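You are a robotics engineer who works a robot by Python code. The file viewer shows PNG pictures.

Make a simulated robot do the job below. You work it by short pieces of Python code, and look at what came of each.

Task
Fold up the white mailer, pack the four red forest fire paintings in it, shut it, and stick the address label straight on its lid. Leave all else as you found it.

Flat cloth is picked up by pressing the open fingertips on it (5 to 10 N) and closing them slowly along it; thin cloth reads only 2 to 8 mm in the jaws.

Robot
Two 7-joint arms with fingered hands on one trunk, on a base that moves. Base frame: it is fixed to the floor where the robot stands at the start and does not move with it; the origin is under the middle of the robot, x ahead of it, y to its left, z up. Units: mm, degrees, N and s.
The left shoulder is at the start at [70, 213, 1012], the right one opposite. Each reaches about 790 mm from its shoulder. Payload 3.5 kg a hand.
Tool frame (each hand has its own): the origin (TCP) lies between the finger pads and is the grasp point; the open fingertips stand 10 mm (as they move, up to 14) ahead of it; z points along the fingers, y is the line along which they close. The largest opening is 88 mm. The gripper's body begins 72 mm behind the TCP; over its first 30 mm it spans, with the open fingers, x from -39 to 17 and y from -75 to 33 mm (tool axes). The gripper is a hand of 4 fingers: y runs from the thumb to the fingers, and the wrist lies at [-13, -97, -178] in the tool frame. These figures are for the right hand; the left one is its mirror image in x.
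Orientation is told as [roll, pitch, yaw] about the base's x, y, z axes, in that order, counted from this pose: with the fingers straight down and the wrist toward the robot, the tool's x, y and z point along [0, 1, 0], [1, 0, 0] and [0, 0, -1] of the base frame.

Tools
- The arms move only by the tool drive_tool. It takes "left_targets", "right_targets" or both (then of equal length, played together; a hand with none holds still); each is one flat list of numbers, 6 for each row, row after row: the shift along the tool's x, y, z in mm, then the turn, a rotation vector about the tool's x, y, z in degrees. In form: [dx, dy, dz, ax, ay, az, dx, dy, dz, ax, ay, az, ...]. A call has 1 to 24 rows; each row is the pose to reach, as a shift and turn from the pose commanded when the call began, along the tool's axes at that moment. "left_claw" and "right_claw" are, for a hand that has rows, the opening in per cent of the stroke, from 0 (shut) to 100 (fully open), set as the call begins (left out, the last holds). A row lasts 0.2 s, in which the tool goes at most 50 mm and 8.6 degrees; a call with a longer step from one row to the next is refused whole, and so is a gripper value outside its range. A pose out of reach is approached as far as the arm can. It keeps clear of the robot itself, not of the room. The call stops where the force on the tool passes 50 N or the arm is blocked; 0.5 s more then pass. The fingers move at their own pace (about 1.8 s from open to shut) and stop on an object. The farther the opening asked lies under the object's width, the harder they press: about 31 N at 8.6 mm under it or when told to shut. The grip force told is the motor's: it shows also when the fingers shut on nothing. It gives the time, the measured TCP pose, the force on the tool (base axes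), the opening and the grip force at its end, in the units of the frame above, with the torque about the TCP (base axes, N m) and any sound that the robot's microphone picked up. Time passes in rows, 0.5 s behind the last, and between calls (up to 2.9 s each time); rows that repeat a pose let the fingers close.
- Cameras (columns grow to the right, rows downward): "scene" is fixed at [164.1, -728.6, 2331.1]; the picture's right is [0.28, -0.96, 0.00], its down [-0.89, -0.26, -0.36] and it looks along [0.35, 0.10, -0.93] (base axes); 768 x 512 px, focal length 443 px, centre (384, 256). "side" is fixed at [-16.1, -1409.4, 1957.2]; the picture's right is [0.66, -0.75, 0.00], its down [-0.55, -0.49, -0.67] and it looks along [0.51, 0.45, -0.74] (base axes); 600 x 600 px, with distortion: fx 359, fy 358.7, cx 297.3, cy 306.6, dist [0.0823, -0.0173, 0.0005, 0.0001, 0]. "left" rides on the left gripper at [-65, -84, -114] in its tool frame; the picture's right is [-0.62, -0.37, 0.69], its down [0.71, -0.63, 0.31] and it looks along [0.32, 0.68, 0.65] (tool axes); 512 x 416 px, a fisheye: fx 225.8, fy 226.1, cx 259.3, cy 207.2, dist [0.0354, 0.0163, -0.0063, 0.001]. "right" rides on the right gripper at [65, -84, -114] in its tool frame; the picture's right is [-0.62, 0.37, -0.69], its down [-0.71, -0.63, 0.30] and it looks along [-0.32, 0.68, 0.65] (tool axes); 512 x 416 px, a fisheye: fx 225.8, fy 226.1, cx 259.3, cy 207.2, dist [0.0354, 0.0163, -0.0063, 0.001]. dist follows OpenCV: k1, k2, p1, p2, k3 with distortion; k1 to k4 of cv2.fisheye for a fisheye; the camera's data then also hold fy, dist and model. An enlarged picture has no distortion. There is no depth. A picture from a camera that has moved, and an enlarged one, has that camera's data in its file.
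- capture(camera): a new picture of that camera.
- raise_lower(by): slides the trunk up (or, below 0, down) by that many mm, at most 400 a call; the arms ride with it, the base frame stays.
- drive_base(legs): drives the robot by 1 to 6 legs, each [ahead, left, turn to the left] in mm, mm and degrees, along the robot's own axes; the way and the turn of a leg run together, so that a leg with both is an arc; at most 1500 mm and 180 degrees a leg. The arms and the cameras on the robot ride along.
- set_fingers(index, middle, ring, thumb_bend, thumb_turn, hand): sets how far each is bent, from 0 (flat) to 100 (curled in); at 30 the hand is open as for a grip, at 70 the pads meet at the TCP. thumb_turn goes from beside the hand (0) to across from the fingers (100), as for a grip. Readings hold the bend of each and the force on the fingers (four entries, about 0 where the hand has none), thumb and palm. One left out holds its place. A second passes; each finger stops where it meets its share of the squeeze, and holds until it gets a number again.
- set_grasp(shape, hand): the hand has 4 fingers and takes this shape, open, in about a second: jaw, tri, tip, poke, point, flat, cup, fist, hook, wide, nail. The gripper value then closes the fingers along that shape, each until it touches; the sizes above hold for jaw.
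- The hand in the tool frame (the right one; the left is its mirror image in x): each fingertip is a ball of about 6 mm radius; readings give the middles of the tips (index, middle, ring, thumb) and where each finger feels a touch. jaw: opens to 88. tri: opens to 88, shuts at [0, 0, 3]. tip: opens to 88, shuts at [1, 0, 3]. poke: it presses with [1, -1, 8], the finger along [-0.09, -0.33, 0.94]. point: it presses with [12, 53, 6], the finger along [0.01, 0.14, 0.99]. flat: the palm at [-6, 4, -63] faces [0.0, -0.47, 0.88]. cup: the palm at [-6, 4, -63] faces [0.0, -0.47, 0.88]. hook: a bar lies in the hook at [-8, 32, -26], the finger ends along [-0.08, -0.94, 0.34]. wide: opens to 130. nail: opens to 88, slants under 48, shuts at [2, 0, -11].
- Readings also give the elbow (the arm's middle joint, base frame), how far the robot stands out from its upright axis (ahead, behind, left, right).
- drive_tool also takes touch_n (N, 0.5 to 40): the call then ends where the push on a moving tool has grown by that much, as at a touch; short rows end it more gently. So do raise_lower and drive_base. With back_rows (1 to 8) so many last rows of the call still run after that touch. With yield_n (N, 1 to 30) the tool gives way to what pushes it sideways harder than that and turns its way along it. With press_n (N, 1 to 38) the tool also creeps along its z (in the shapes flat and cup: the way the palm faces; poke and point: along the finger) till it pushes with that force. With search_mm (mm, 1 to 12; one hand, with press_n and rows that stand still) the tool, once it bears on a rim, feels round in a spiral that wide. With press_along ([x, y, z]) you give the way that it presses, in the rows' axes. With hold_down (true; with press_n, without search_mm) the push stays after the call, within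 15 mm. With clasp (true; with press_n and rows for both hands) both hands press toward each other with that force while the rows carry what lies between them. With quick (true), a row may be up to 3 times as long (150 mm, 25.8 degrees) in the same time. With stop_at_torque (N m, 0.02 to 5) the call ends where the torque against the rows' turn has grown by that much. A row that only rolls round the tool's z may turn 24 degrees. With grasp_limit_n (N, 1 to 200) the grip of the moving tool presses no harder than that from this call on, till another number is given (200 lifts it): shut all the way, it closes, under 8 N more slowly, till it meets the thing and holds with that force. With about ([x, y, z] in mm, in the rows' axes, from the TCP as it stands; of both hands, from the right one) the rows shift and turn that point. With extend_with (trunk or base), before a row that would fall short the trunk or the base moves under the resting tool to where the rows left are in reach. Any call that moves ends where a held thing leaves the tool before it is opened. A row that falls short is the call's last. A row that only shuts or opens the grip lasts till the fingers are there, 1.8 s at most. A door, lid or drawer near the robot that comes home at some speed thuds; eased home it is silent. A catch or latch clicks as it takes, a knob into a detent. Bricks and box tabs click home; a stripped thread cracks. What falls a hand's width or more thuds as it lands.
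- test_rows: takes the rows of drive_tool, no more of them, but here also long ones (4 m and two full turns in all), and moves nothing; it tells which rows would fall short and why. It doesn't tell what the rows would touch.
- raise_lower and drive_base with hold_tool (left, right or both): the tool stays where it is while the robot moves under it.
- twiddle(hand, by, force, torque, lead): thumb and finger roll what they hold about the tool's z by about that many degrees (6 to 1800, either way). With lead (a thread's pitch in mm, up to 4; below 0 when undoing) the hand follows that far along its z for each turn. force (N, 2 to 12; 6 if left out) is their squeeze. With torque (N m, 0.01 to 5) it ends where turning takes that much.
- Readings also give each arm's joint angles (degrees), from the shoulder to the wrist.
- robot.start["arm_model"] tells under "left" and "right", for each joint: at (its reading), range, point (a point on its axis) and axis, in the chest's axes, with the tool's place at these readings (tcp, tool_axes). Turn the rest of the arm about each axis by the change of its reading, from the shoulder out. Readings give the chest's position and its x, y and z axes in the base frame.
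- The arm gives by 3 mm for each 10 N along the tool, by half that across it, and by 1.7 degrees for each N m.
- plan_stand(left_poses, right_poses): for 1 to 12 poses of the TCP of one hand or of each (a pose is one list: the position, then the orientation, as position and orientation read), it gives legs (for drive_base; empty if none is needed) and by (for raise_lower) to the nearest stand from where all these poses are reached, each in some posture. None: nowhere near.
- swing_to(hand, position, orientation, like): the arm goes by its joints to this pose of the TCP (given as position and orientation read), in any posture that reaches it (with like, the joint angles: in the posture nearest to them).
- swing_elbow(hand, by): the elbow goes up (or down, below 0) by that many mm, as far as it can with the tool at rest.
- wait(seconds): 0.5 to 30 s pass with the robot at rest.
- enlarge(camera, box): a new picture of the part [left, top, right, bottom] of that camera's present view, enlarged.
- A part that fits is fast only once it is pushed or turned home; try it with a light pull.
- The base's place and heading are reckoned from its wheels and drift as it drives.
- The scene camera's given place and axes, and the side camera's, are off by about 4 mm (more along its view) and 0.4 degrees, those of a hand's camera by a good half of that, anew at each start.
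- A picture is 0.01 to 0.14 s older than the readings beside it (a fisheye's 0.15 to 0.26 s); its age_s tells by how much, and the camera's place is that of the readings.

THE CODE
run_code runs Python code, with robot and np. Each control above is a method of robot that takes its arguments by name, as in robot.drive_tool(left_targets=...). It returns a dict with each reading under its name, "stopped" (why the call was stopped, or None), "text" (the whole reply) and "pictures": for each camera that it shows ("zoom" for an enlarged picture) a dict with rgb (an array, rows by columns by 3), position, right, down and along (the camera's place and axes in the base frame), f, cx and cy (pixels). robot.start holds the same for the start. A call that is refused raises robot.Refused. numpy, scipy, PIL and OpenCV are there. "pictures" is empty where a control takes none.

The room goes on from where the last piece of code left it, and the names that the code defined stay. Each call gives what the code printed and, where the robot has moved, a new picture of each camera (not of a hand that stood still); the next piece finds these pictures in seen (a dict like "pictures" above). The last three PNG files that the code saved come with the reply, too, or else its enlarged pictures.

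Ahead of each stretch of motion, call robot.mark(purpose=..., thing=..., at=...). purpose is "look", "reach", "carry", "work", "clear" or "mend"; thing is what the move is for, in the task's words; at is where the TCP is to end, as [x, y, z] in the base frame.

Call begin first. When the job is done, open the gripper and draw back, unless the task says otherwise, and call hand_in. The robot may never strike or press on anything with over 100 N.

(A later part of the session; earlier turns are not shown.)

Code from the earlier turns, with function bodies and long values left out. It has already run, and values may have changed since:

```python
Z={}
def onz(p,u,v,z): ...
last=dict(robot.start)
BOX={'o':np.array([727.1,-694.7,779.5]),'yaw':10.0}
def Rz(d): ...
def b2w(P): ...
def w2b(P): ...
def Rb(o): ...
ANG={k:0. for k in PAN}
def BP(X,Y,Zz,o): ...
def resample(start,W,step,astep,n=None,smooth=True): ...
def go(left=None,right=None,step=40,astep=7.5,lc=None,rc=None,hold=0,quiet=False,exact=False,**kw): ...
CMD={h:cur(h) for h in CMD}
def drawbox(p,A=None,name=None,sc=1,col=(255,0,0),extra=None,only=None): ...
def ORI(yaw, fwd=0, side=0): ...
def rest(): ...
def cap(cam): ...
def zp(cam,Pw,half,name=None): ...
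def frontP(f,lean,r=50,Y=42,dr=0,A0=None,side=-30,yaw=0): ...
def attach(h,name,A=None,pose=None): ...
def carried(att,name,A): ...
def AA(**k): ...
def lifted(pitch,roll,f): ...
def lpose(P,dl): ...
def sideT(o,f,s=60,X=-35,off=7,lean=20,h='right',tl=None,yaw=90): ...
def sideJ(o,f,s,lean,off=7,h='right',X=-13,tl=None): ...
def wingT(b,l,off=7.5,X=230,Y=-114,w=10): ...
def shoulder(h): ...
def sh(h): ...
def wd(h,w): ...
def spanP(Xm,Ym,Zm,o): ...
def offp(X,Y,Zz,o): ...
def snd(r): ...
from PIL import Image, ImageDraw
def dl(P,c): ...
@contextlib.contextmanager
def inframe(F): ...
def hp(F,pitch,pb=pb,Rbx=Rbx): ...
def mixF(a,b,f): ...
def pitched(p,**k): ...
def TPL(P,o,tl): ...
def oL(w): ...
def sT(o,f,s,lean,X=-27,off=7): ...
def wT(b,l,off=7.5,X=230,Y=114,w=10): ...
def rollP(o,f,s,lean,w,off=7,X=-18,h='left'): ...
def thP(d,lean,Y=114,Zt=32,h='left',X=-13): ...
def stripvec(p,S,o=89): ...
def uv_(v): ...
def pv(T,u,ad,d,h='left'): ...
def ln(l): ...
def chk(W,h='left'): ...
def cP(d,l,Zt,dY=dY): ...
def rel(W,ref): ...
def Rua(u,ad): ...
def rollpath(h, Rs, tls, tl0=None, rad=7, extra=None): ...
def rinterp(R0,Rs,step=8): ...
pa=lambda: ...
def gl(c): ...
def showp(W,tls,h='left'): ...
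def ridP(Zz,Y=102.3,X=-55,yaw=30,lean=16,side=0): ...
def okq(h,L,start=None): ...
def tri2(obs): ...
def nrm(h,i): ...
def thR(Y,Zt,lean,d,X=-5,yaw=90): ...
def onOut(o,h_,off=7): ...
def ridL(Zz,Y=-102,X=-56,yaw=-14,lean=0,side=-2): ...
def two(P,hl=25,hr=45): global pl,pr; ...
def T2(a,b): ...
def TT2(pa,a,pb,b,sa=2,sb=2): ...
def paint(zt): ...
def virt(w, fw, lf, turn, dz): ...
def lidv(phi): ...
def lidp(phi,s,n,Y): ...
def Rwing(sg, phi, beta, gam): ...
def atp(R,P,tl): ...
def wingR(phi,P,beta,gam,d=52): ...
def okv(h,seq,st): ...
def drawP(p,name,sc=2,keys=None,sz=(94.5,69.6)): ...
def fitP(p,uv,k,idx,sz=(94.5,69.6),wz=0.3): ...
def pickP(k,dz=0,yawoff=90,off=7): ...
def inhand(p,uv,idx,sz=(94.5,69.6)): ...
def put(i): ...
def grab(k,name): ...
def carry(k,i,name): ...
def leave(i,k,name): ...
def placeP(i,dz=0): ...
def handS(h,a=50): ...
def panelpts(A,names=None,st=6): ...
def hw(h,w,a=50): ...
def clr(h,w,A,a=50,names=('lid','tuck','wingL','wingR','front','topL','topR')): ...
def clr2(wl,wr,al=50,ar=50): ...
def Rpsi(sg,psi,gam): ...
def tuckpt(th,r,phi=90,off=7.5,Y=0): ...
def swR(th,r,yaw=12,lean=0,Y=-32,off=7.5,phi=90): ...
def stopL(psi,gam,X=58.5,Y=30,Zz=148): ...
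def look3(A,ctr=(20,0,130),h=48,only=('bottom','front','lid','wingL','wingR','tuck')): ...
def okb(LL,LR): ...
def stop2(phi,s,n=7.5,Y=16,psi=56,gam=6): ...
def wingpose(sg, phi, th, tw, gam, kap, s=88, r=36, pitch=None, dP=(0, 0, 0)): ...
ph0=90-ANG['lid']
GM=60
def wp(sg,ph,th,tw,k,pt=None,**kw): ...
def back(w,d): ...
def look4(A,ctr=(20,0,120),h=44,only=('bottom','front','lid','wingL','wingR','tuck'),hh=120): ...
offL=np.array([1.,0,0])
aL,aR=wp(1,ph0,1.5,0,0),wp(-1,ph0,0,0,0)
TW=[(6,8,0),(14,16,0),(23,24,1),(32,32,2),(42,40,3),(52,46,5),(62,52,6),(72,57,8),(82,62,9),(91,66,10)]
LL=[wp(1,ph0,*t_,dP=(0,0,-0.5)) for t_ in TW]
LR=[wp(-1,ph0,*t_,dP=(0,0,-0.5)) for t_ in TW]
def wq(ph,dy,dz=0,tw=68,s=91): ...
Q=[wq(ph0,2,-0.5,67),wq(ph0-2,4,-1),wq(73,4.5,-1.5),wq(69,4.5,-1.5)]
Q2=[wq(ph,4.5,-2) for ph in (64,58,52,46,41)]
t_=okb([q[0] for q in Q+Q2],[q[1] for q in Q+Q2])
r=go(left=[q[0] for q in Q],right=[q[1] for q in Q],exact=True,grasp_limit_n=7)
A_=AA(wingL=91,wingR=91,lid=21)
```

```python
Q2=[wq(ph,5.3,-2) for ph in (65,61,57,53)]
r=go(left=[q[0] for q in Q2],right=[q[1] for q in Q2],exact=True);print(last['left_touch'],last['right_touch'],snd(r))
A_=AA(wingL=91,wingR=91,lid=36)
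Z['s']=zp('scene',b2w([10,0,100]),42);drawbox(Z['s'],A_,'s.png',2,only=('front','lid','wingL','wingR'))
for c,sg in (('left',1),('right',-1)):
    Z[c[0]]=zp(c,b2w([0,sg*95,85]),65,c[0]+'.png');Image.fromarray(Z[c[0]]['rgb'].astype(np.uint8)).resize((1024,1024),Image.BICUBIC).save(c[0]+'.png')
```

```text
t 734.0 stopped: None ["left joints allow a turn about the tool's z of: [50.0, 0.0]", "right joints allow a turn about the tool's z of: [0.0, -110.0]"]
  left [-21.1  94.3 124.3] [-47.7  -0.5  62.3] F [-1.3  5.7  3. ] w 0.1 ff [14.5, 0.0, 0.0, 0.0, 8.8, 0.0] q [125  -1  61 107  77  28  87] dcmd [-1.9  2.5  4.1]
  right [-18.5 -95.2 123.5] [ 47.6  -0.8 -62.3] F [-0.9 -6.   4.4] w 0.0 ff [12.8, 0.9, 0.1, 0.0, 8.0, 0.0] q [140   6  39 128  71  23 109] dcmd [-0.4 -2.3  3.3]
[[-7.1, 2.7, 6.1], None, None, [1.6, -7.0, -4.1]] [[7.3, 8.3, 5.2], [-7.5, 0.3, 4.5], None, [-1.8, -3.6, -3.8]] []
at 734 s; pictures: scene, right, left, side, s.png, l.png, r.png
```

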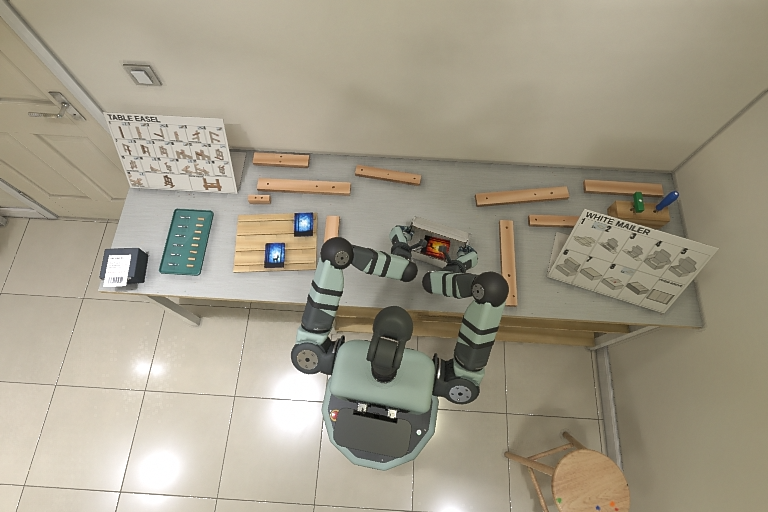

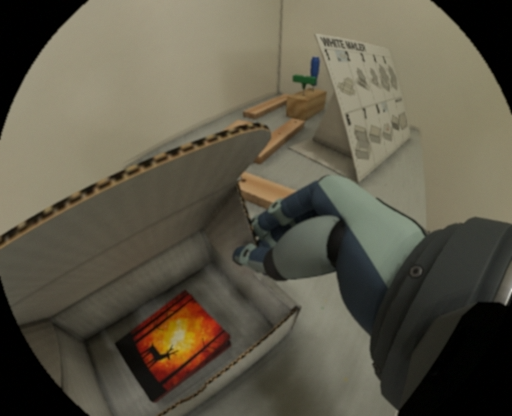

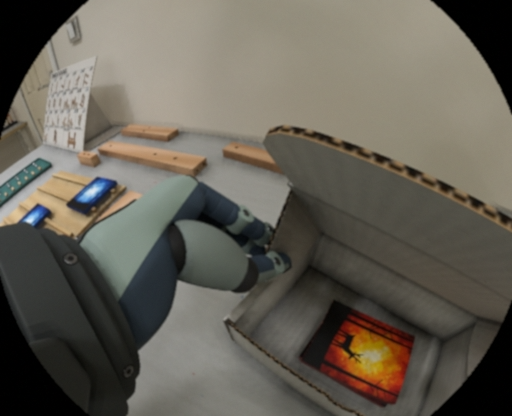

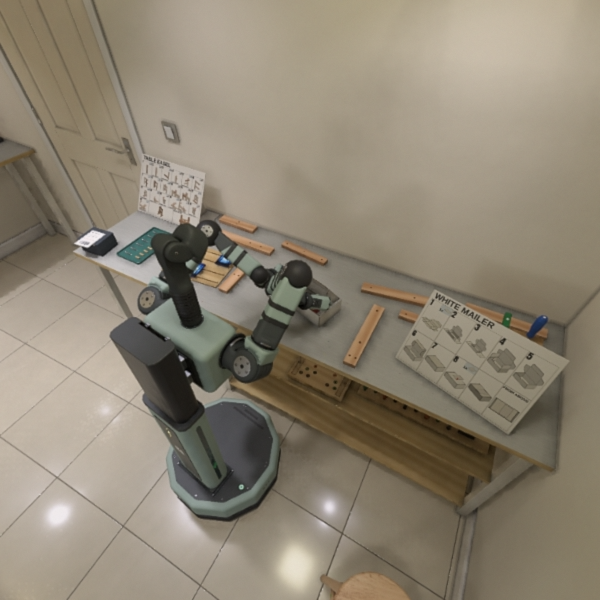

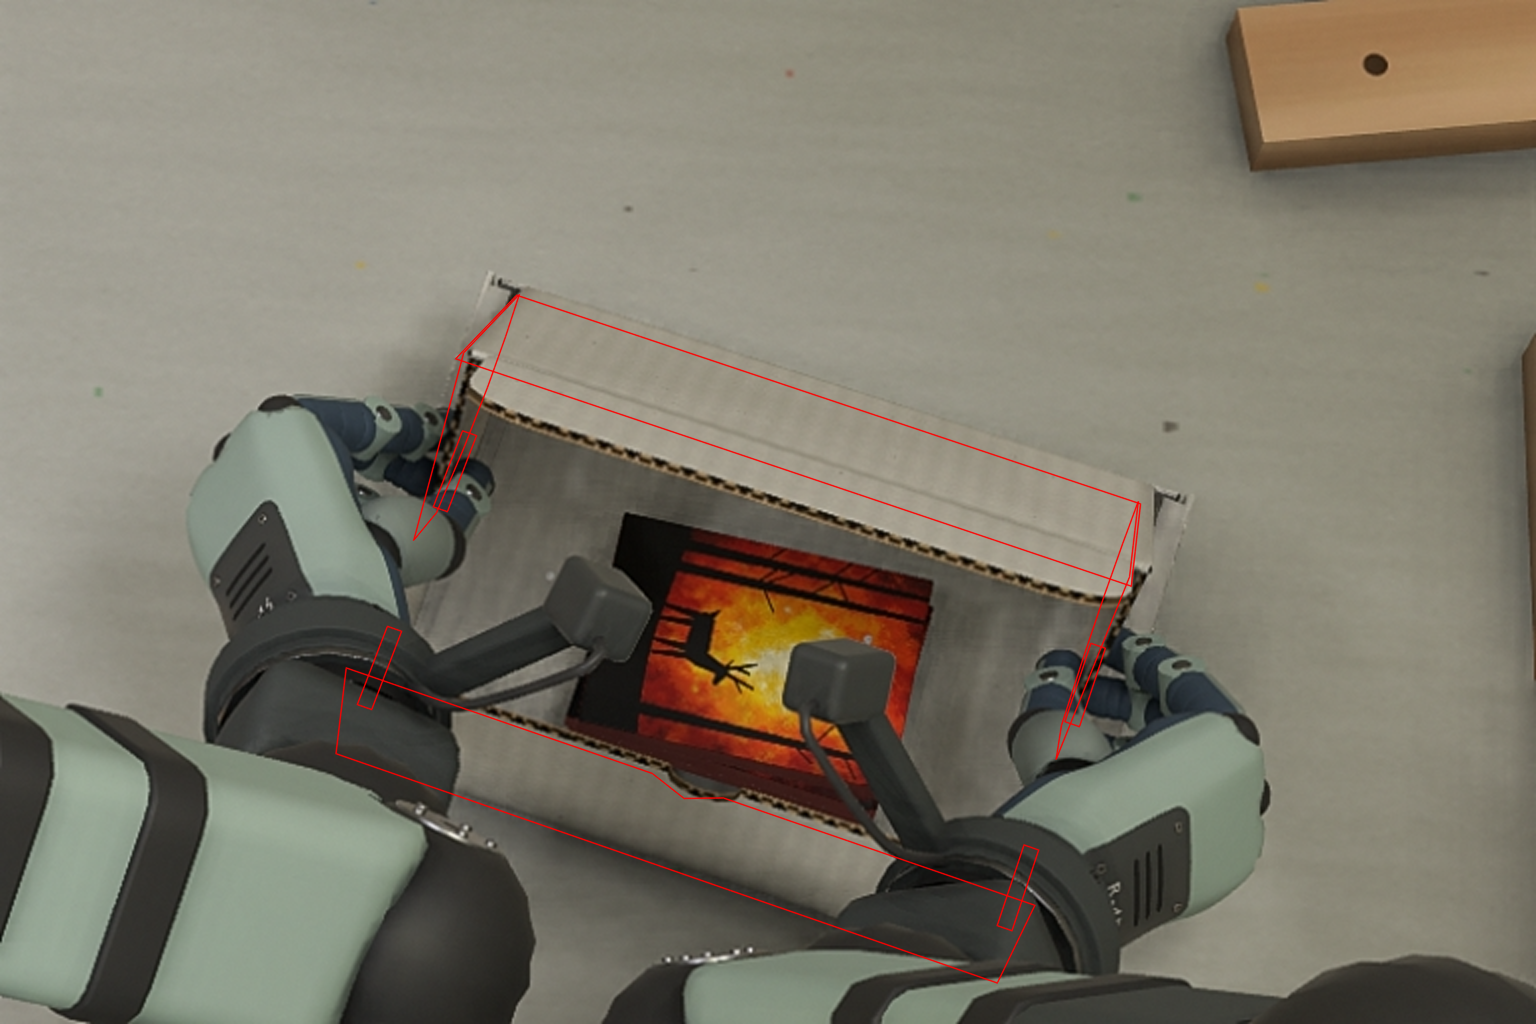

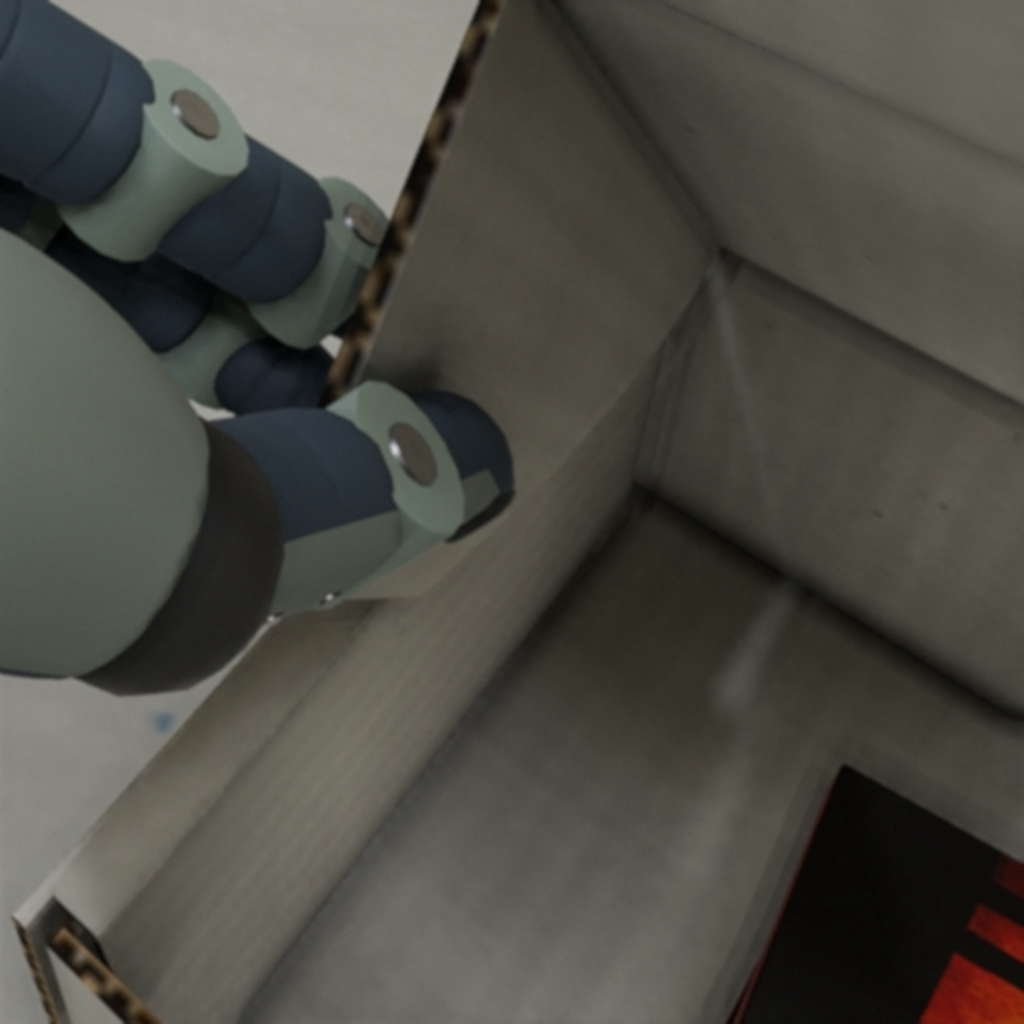

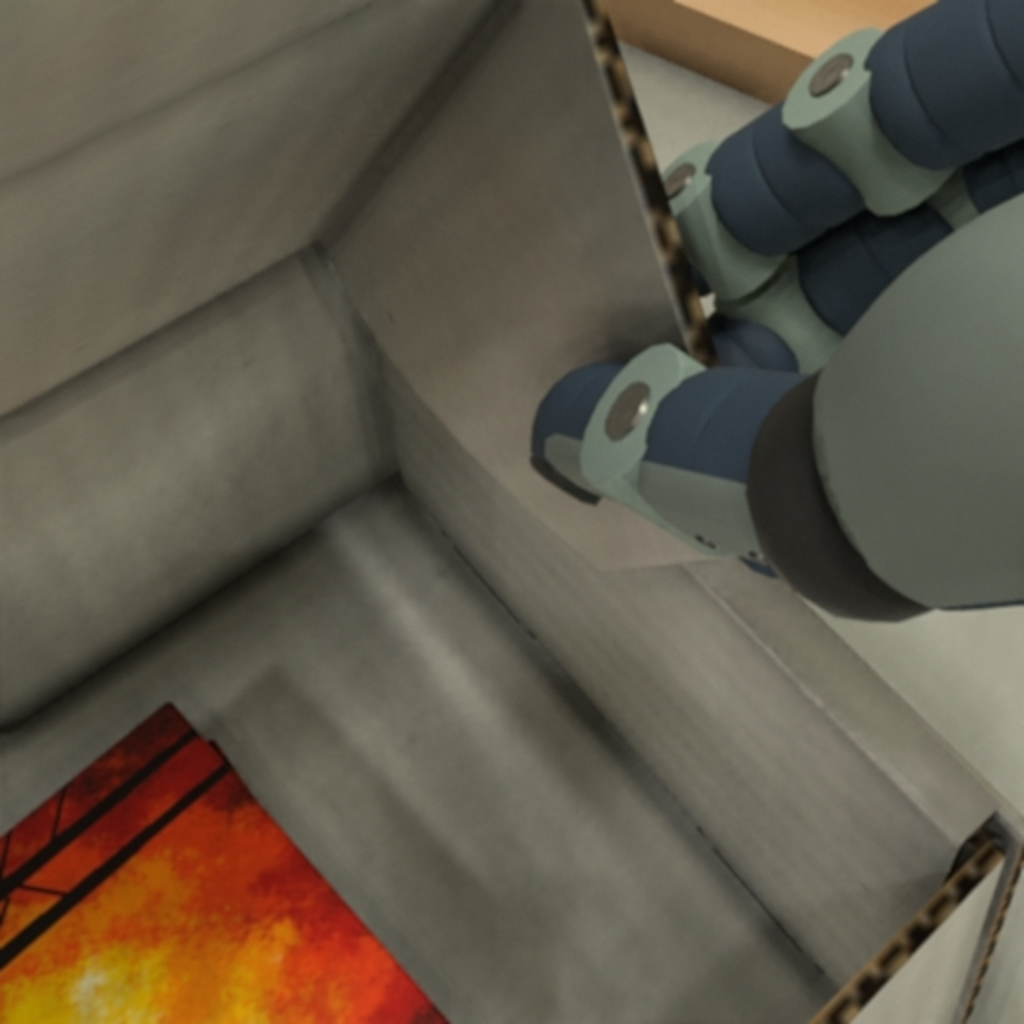

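```python
Q2=[wq(ph,dy,-2) for ph,dy in ((49,4.8),(45,4),(41,3.2),(39,2.8))]
t_=okb([q[0] for q in Q2],[q[1] for q in Q2]);print(t_,clr('left',Q2[-1][0],AA(lid=50,wingL=90,wingR=90),7));assert t_==['every row is in reach']
r=go(left=[q[0] for q in Q2],right=[q[1] for q in Q2],exact=True);print(last['left_touch'],last['right_touch'],snd(r))
A_=AA(wingL=91,wingR=91,lid=49)
Z['s']=zp('scene',b2w([0,0,100]),42);drawbox(Z['s'],A_,'s.png',2,only=('front','lid','tuck'))
for c,sg in (('left',1),('right',-1)):
    Z[c[0]]=zp(c,b2w([-10,sg*95,80]),65);Image.fromarray(Z[c[0]]['rgb'].astype(np.uint8)).resize((1024,1024),Image.BICUBIC).save(c[0]+'.png')
```

```text
['left hand would fall short: row 1, 2, 3, 4 (row 1: the arm would meet the other arm; short by 7.0 mm and 1.0 degrees; another posture of the arm reaches the last pose; with extend_with the robot looks for a place from which the rows are in reach)'] {'wingL': (-5, 0), 'topL': (3, 18)}
Traceback (most recent call last):
  File "code354", line 2, in <module>
    t_=okb([q[0] for q in Q2],[q[1] for q in Q2]);print(t_,clr('left',Q2[-1][0],AA(lid=50,wingL=90,wingR=90),7));assert t_==['every row is in reach']
                                                                                                                        ^^^^^^^^^^^^^^^^^^^^^^^^^^^^^
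AssertionError
at 734 s; pictures: scene, side
```

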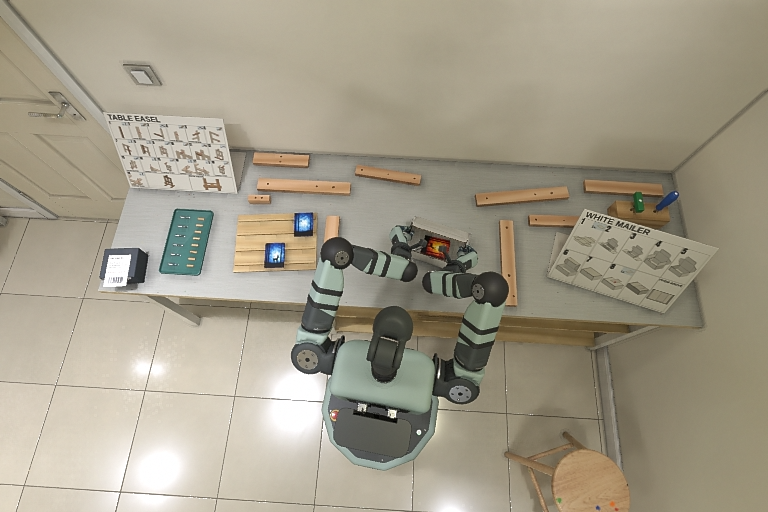

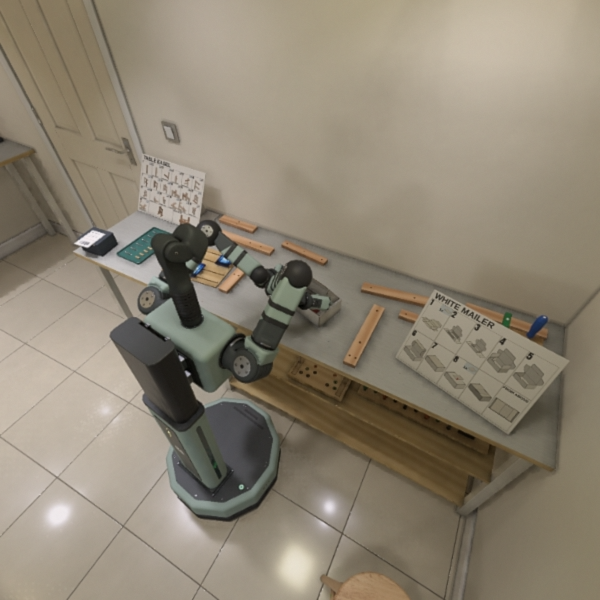

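```python
for twl in ((66,64,63,63),(65,62,60,60),(63,60,58,57)):
    Q2=[(wq(ph,dy,-2,tw=t1)[0],wq(ph,dy,-2,tw=67)[1]) for (ph,dy),t1 in zip(((49,4.8),(45,4),(42,3.2),(40,2.8)),twl)]
    t_=okb([q[0] for q in Q2],[q[1] for q in Q2]);print(twl,t_)
    if t_==['every row is in reach']: break
assert t_==['every row is in reach']
r=go(left=[q[0] for q in Q2],right=[q[1] for q in Q2],exact=True);print(last['left_touch'],last['right_touch'],snd(r))
A_=AA(wingL=91,wingR=91,lid=49)
Z['s']=zp('scene',b2w([0,0,100]),42);drawbox(Z['s'],A_,'s.png',2,only=('front','lid','tuck'))
for c,sg in (('left',1),('right',-1)):
    Z[c[0]]=zp(c,b2w([-10,sg*95,80]),65);Image.fromarray(Z[c[0]]['rgb'].astype(np.uint8)).resize((1024,1024),Image.BICUBIC).save(c[0]+'.png')
```

```text
(66, 64, 63, 63) ['every row is in reach']
t 735.2 stopped: None ["left joints allow a turn about the tool's z of: [40.0, -170.0]", "right joints allow a turn about the tool's z of: [0.0, -30.0]"]
  left [-31.1  96.6 103.5] [-50.   -3.9  57.6] F [-1.3  5.8  3.1] w 0.1 ff [15.0, 0.1, 0.0, 0.0, 10.0, 0.0] q [127  -5  52 113  70  35  93] dcmd [-2.6  2.1  3.5]
  right [-28.7 -97.7 102.4] [ 50.9  -3.  -61.4] F [-0.5 -4.9  3.1] w 0.0 ff [11.8, 0.4, 0.0, 0.0, 7.4, 0.0] q [138  -4  32 132  70  28 122] dcmd [-1.2 -2.4  2.4]
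[[-6.6, 4.5, 6.3], None, None, [0.9, -9.7, -7.1]] [[6.6, 7.2, 5.7], [-6.5, -0.3, 6.4], None, [-2.1, -3.6, -3.7]] []
at 735 s; pictures: scene, right, left, side, s.png, l.png, r.png
```

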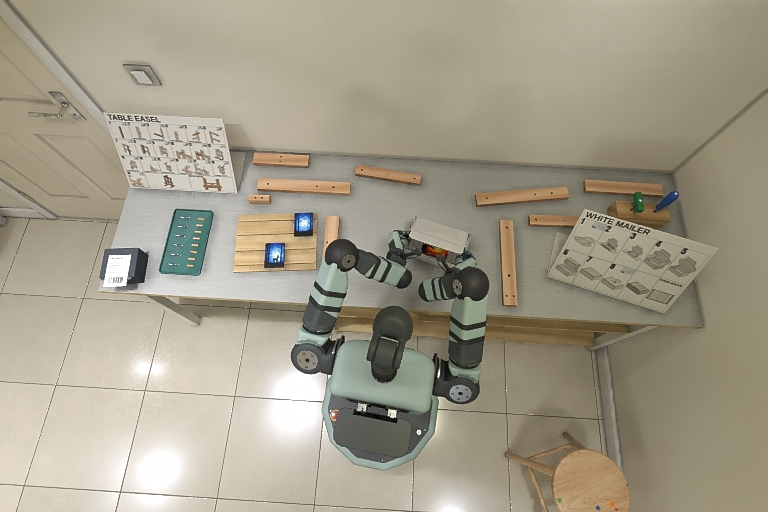

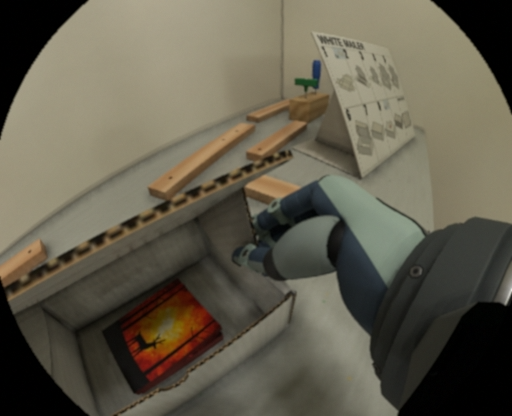

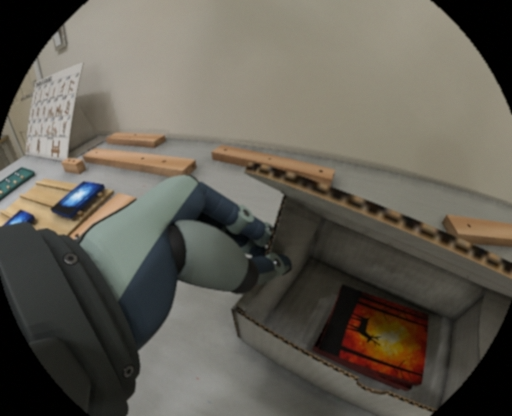

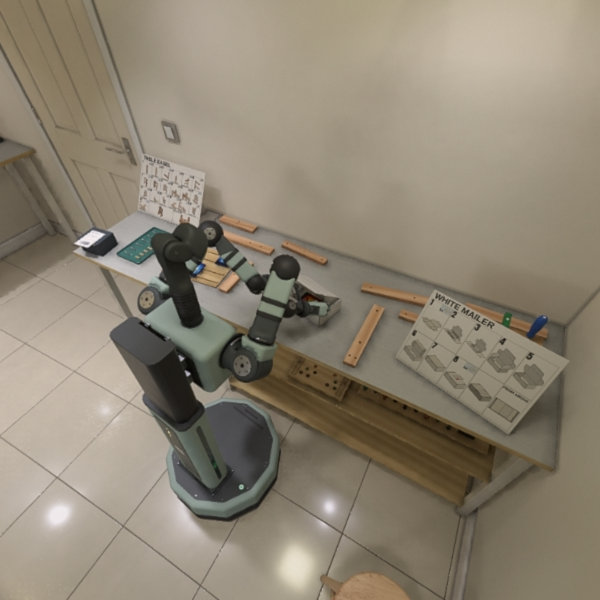

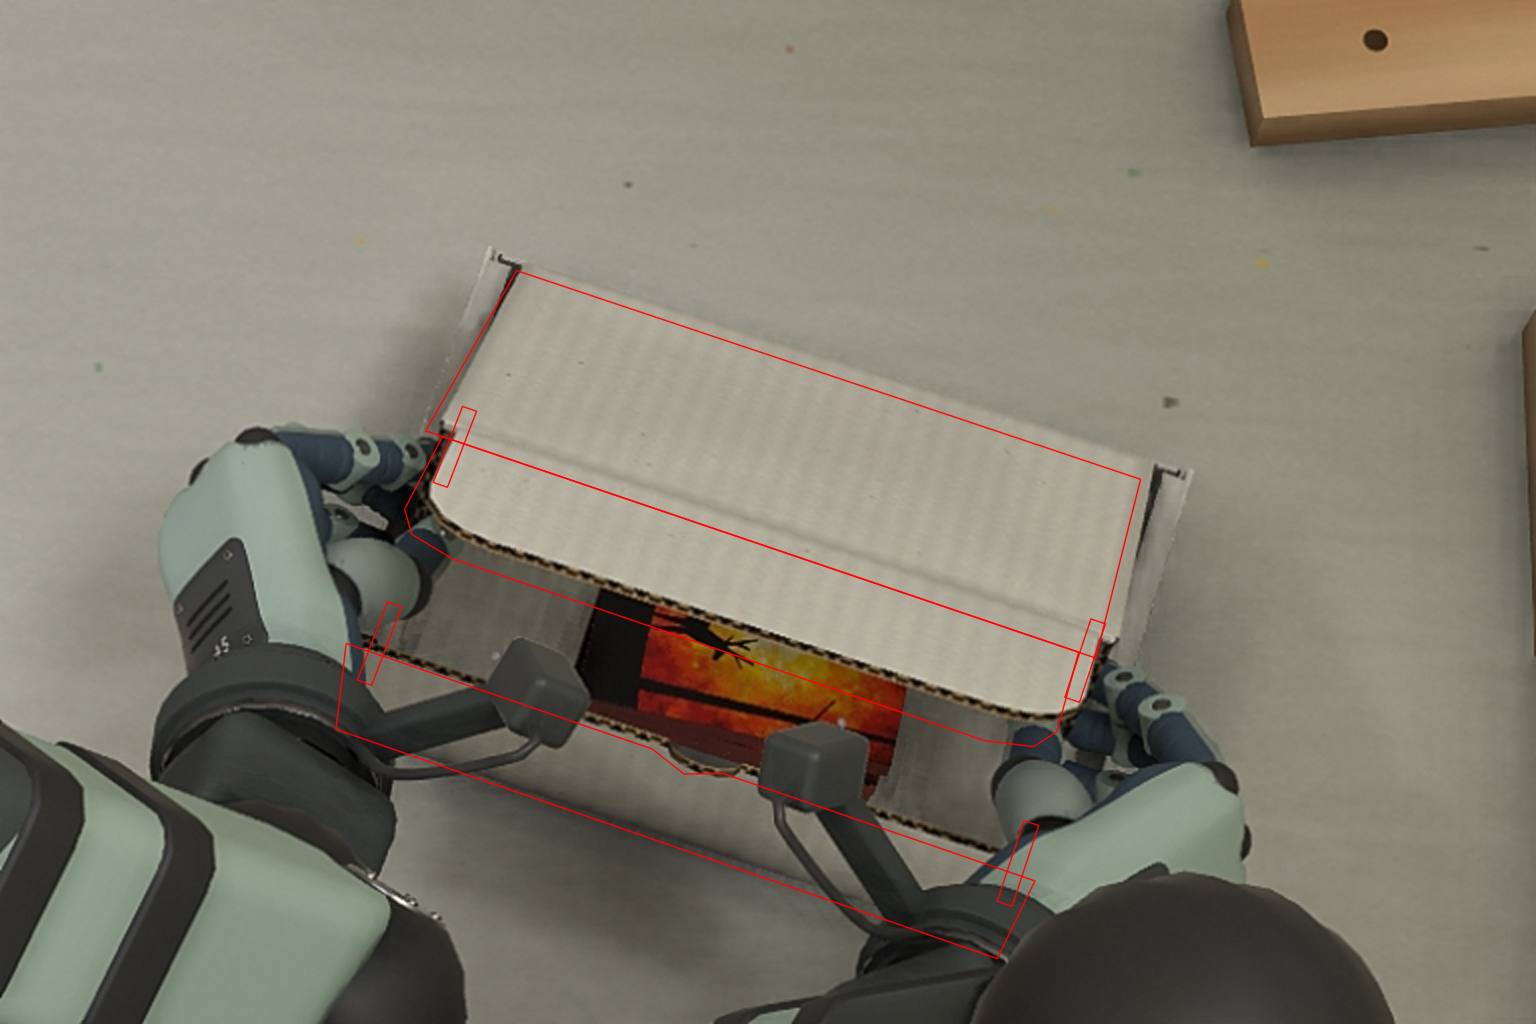

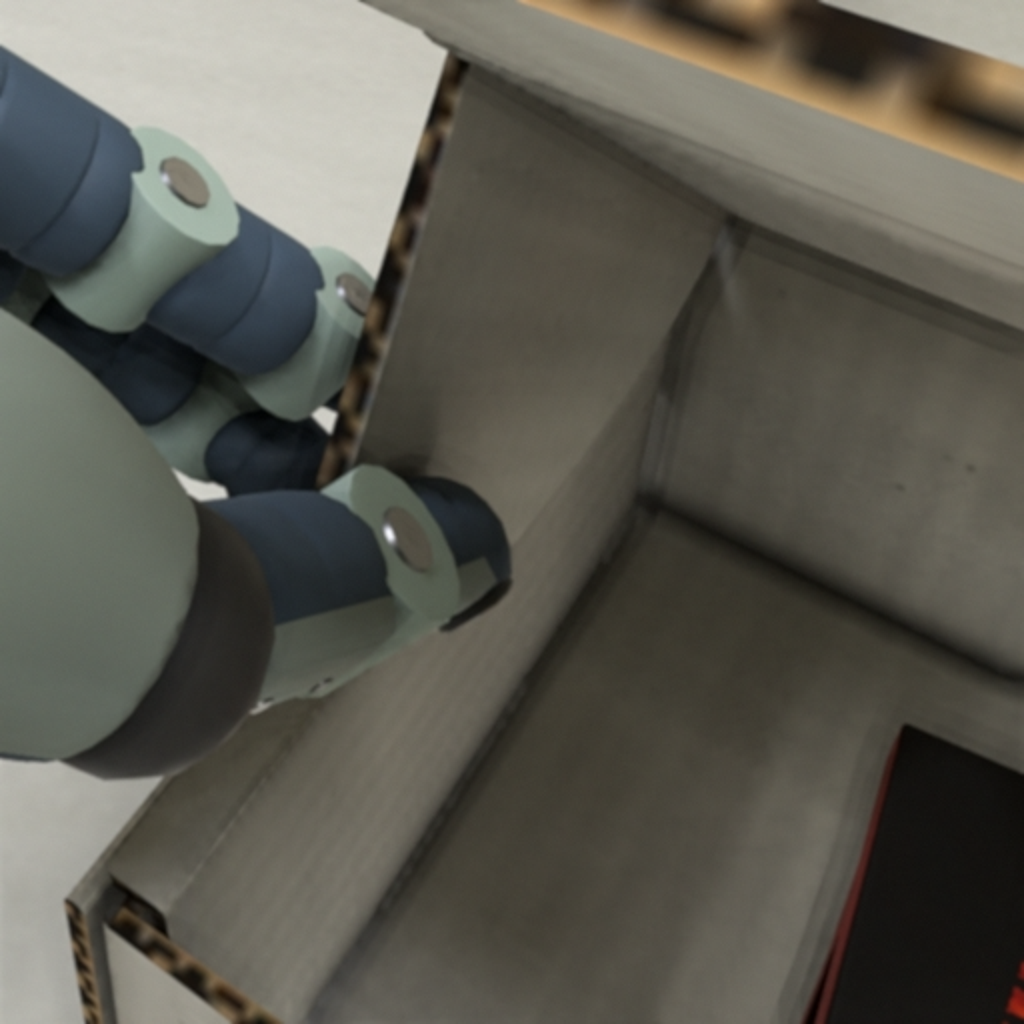

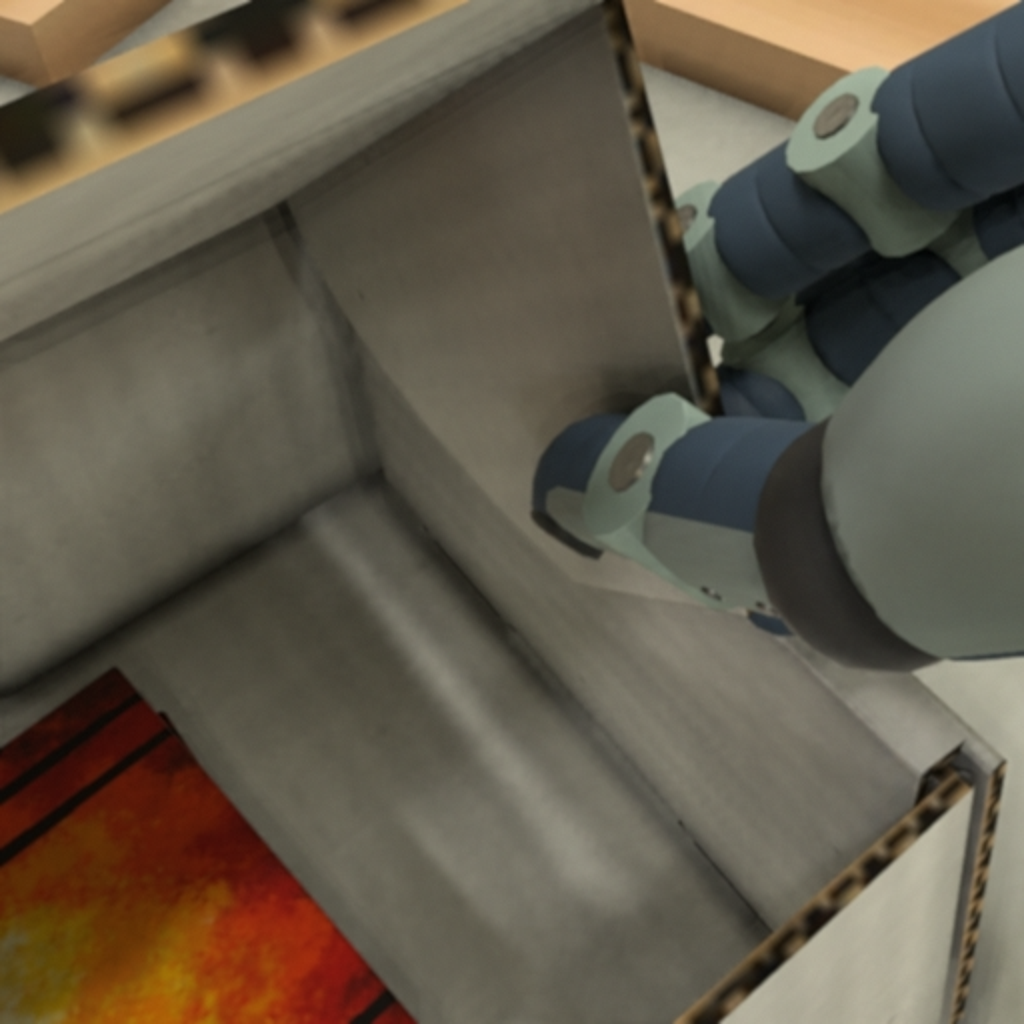

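```python
ANG.update(lid=48,tuck=3,wingL=89,wingR=89)
BOX['o'][:2]+=Rz(BOX['yaw'])[:2,:2]@[1,-2]
def thL(P,lean=0,a=50,yaw=0,side=0): return atp(Rb(ORI(yaw,lean,side)),np.array(P)-offL,[0,-a,1.5])
c0=CMD['left']
def sft(w,d): return w[0]+Rz(BOX['yaw'])@np.array(d,float),w[1]
W1=[sft(back(c0,4),[0,4,0]),sft(back(c0,18),[-2,7,0]),sft(back(c0,36),[-4,16,-2])]
W2=[BP(-62,165,165,ORI(42,2,-42)),BP(-30,130,225,ORI(18,0,-20)),thL(tuckpt(3,47,42,24,30),-4,yaw=3,side=-4),thL(tuckpt(3,47,42,12,10),-5)]
LL=W1+resample(W1[-1],W2,30,7.8);LR=[sft(CMD['right'],[0,-min(3,1.5*(k_+1)),0]) for k_ in range(len(LL))]
print(len(LL),okb(LL,LR))
for k_,x in enumerate(LL): print(k_,np.round(w2b(x[0])),clr('left',x,ANG,19 if k_<3 else min(50,19+7*(k_-2))),clr2(x,LR[k_],50,7))
```

```text
14 ['every row is in reach']
0 [-32. 102. 103.] {'wingL': (3, 40)} 32
1 [-43. 110. 112.] {'wingL': (2, 39)} 44
2 [-57. 126. 121.] {} 64
3 [-59. 144. 141.] {} 93
4 [-62. 161. 160.] {} 124
5 [-56. 159. 176.] {} 129
6 [-49. 151. 190.] {} 128
7 [-41. 142. 204.] {} 129
8 [-34. 134. 218.] {} 128
9 [-26. 117. 222.] {} 117
10 [-18.  90. 216.] {} 99
11 [-11.  63. 210.] {} 83
12 [ -3.  35. 203.] {} 71
13 [-10.  10. 193.] {'tuck': (4, 39)} 55
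at 735 s; pictures: scene, side
```

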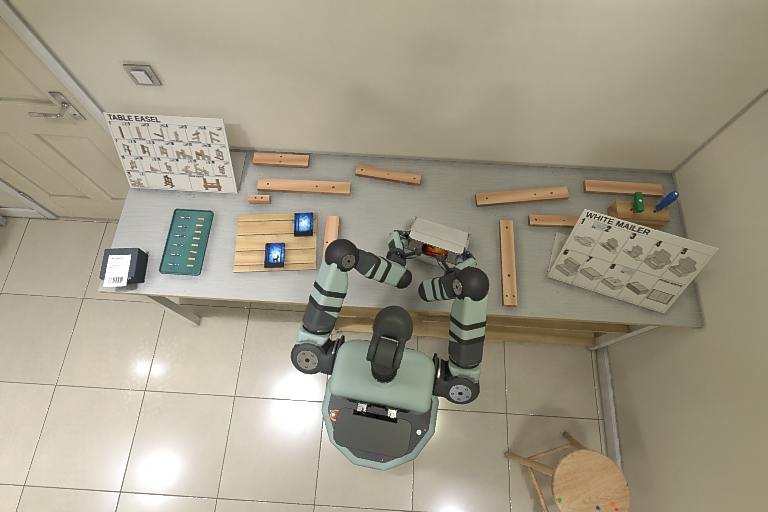

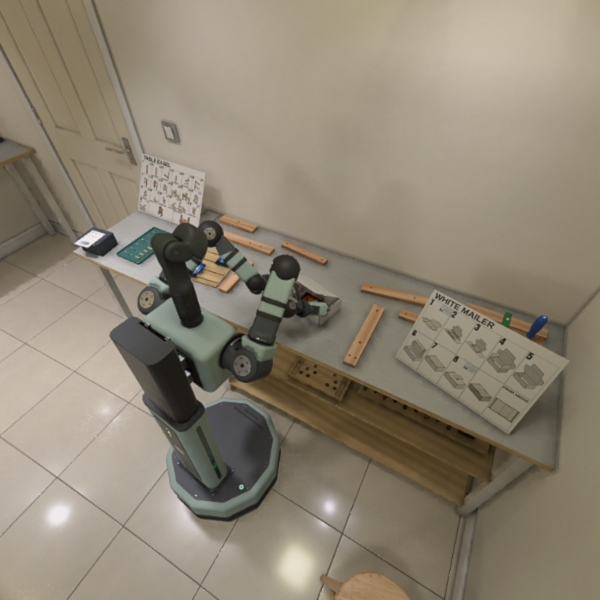

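```python
robot.mark(purpose='reach',thing='lid of the mailer (from above)',at=LL[-1][0].tolist())
LL0=[sft(c0,[0,2,0])]+LL[:9];LR0=[LR[0]]+LR[:9]
r=go(left=LL0,right=LR0,exact=True,lc=100);print(last['right_touch'],snd(r))
look4(ANG,ctr=(0,0,100),h=42,only=('front','lid','tuck','wingL','topL','topR'))
```

```text
t 738.3 stopped: None ["left joints allow a turn about the tool's z of: [170.0, -60.0]", "right joints allow a turn about the tool's z of: [140.0, -30.0]"]
  left [-35.2 134.4 219.4] [-22.8  -0.4  20.7] F [ 0.6 -0.7  0. ] w 87.8 ff [0.0, 0.0, 0.0, 0.0, 0.0, 0.1] q [146  18  50 103  42  -7  16] dcmd [-1.3  0.2  1.7]
  right [-30.2 -97.6 101.1] [ 50.6  -2.7 -61.1] F [0.4 0.  2.4] w 0.0 ff [6.3, 0.6, 0.0, 0.0, 7.0, 0.1] q [138  -3  32 132  69  29 121] dcmd [-1.6 -1.2  1.1]
[[5.2, 3.3, 4.6], [-6.2, -0.8, 4.6], None, [-1.0, -3.4, 1.1]] []
at 738 s; pictures: scene, left, side, s.png, l.png, r.png
```

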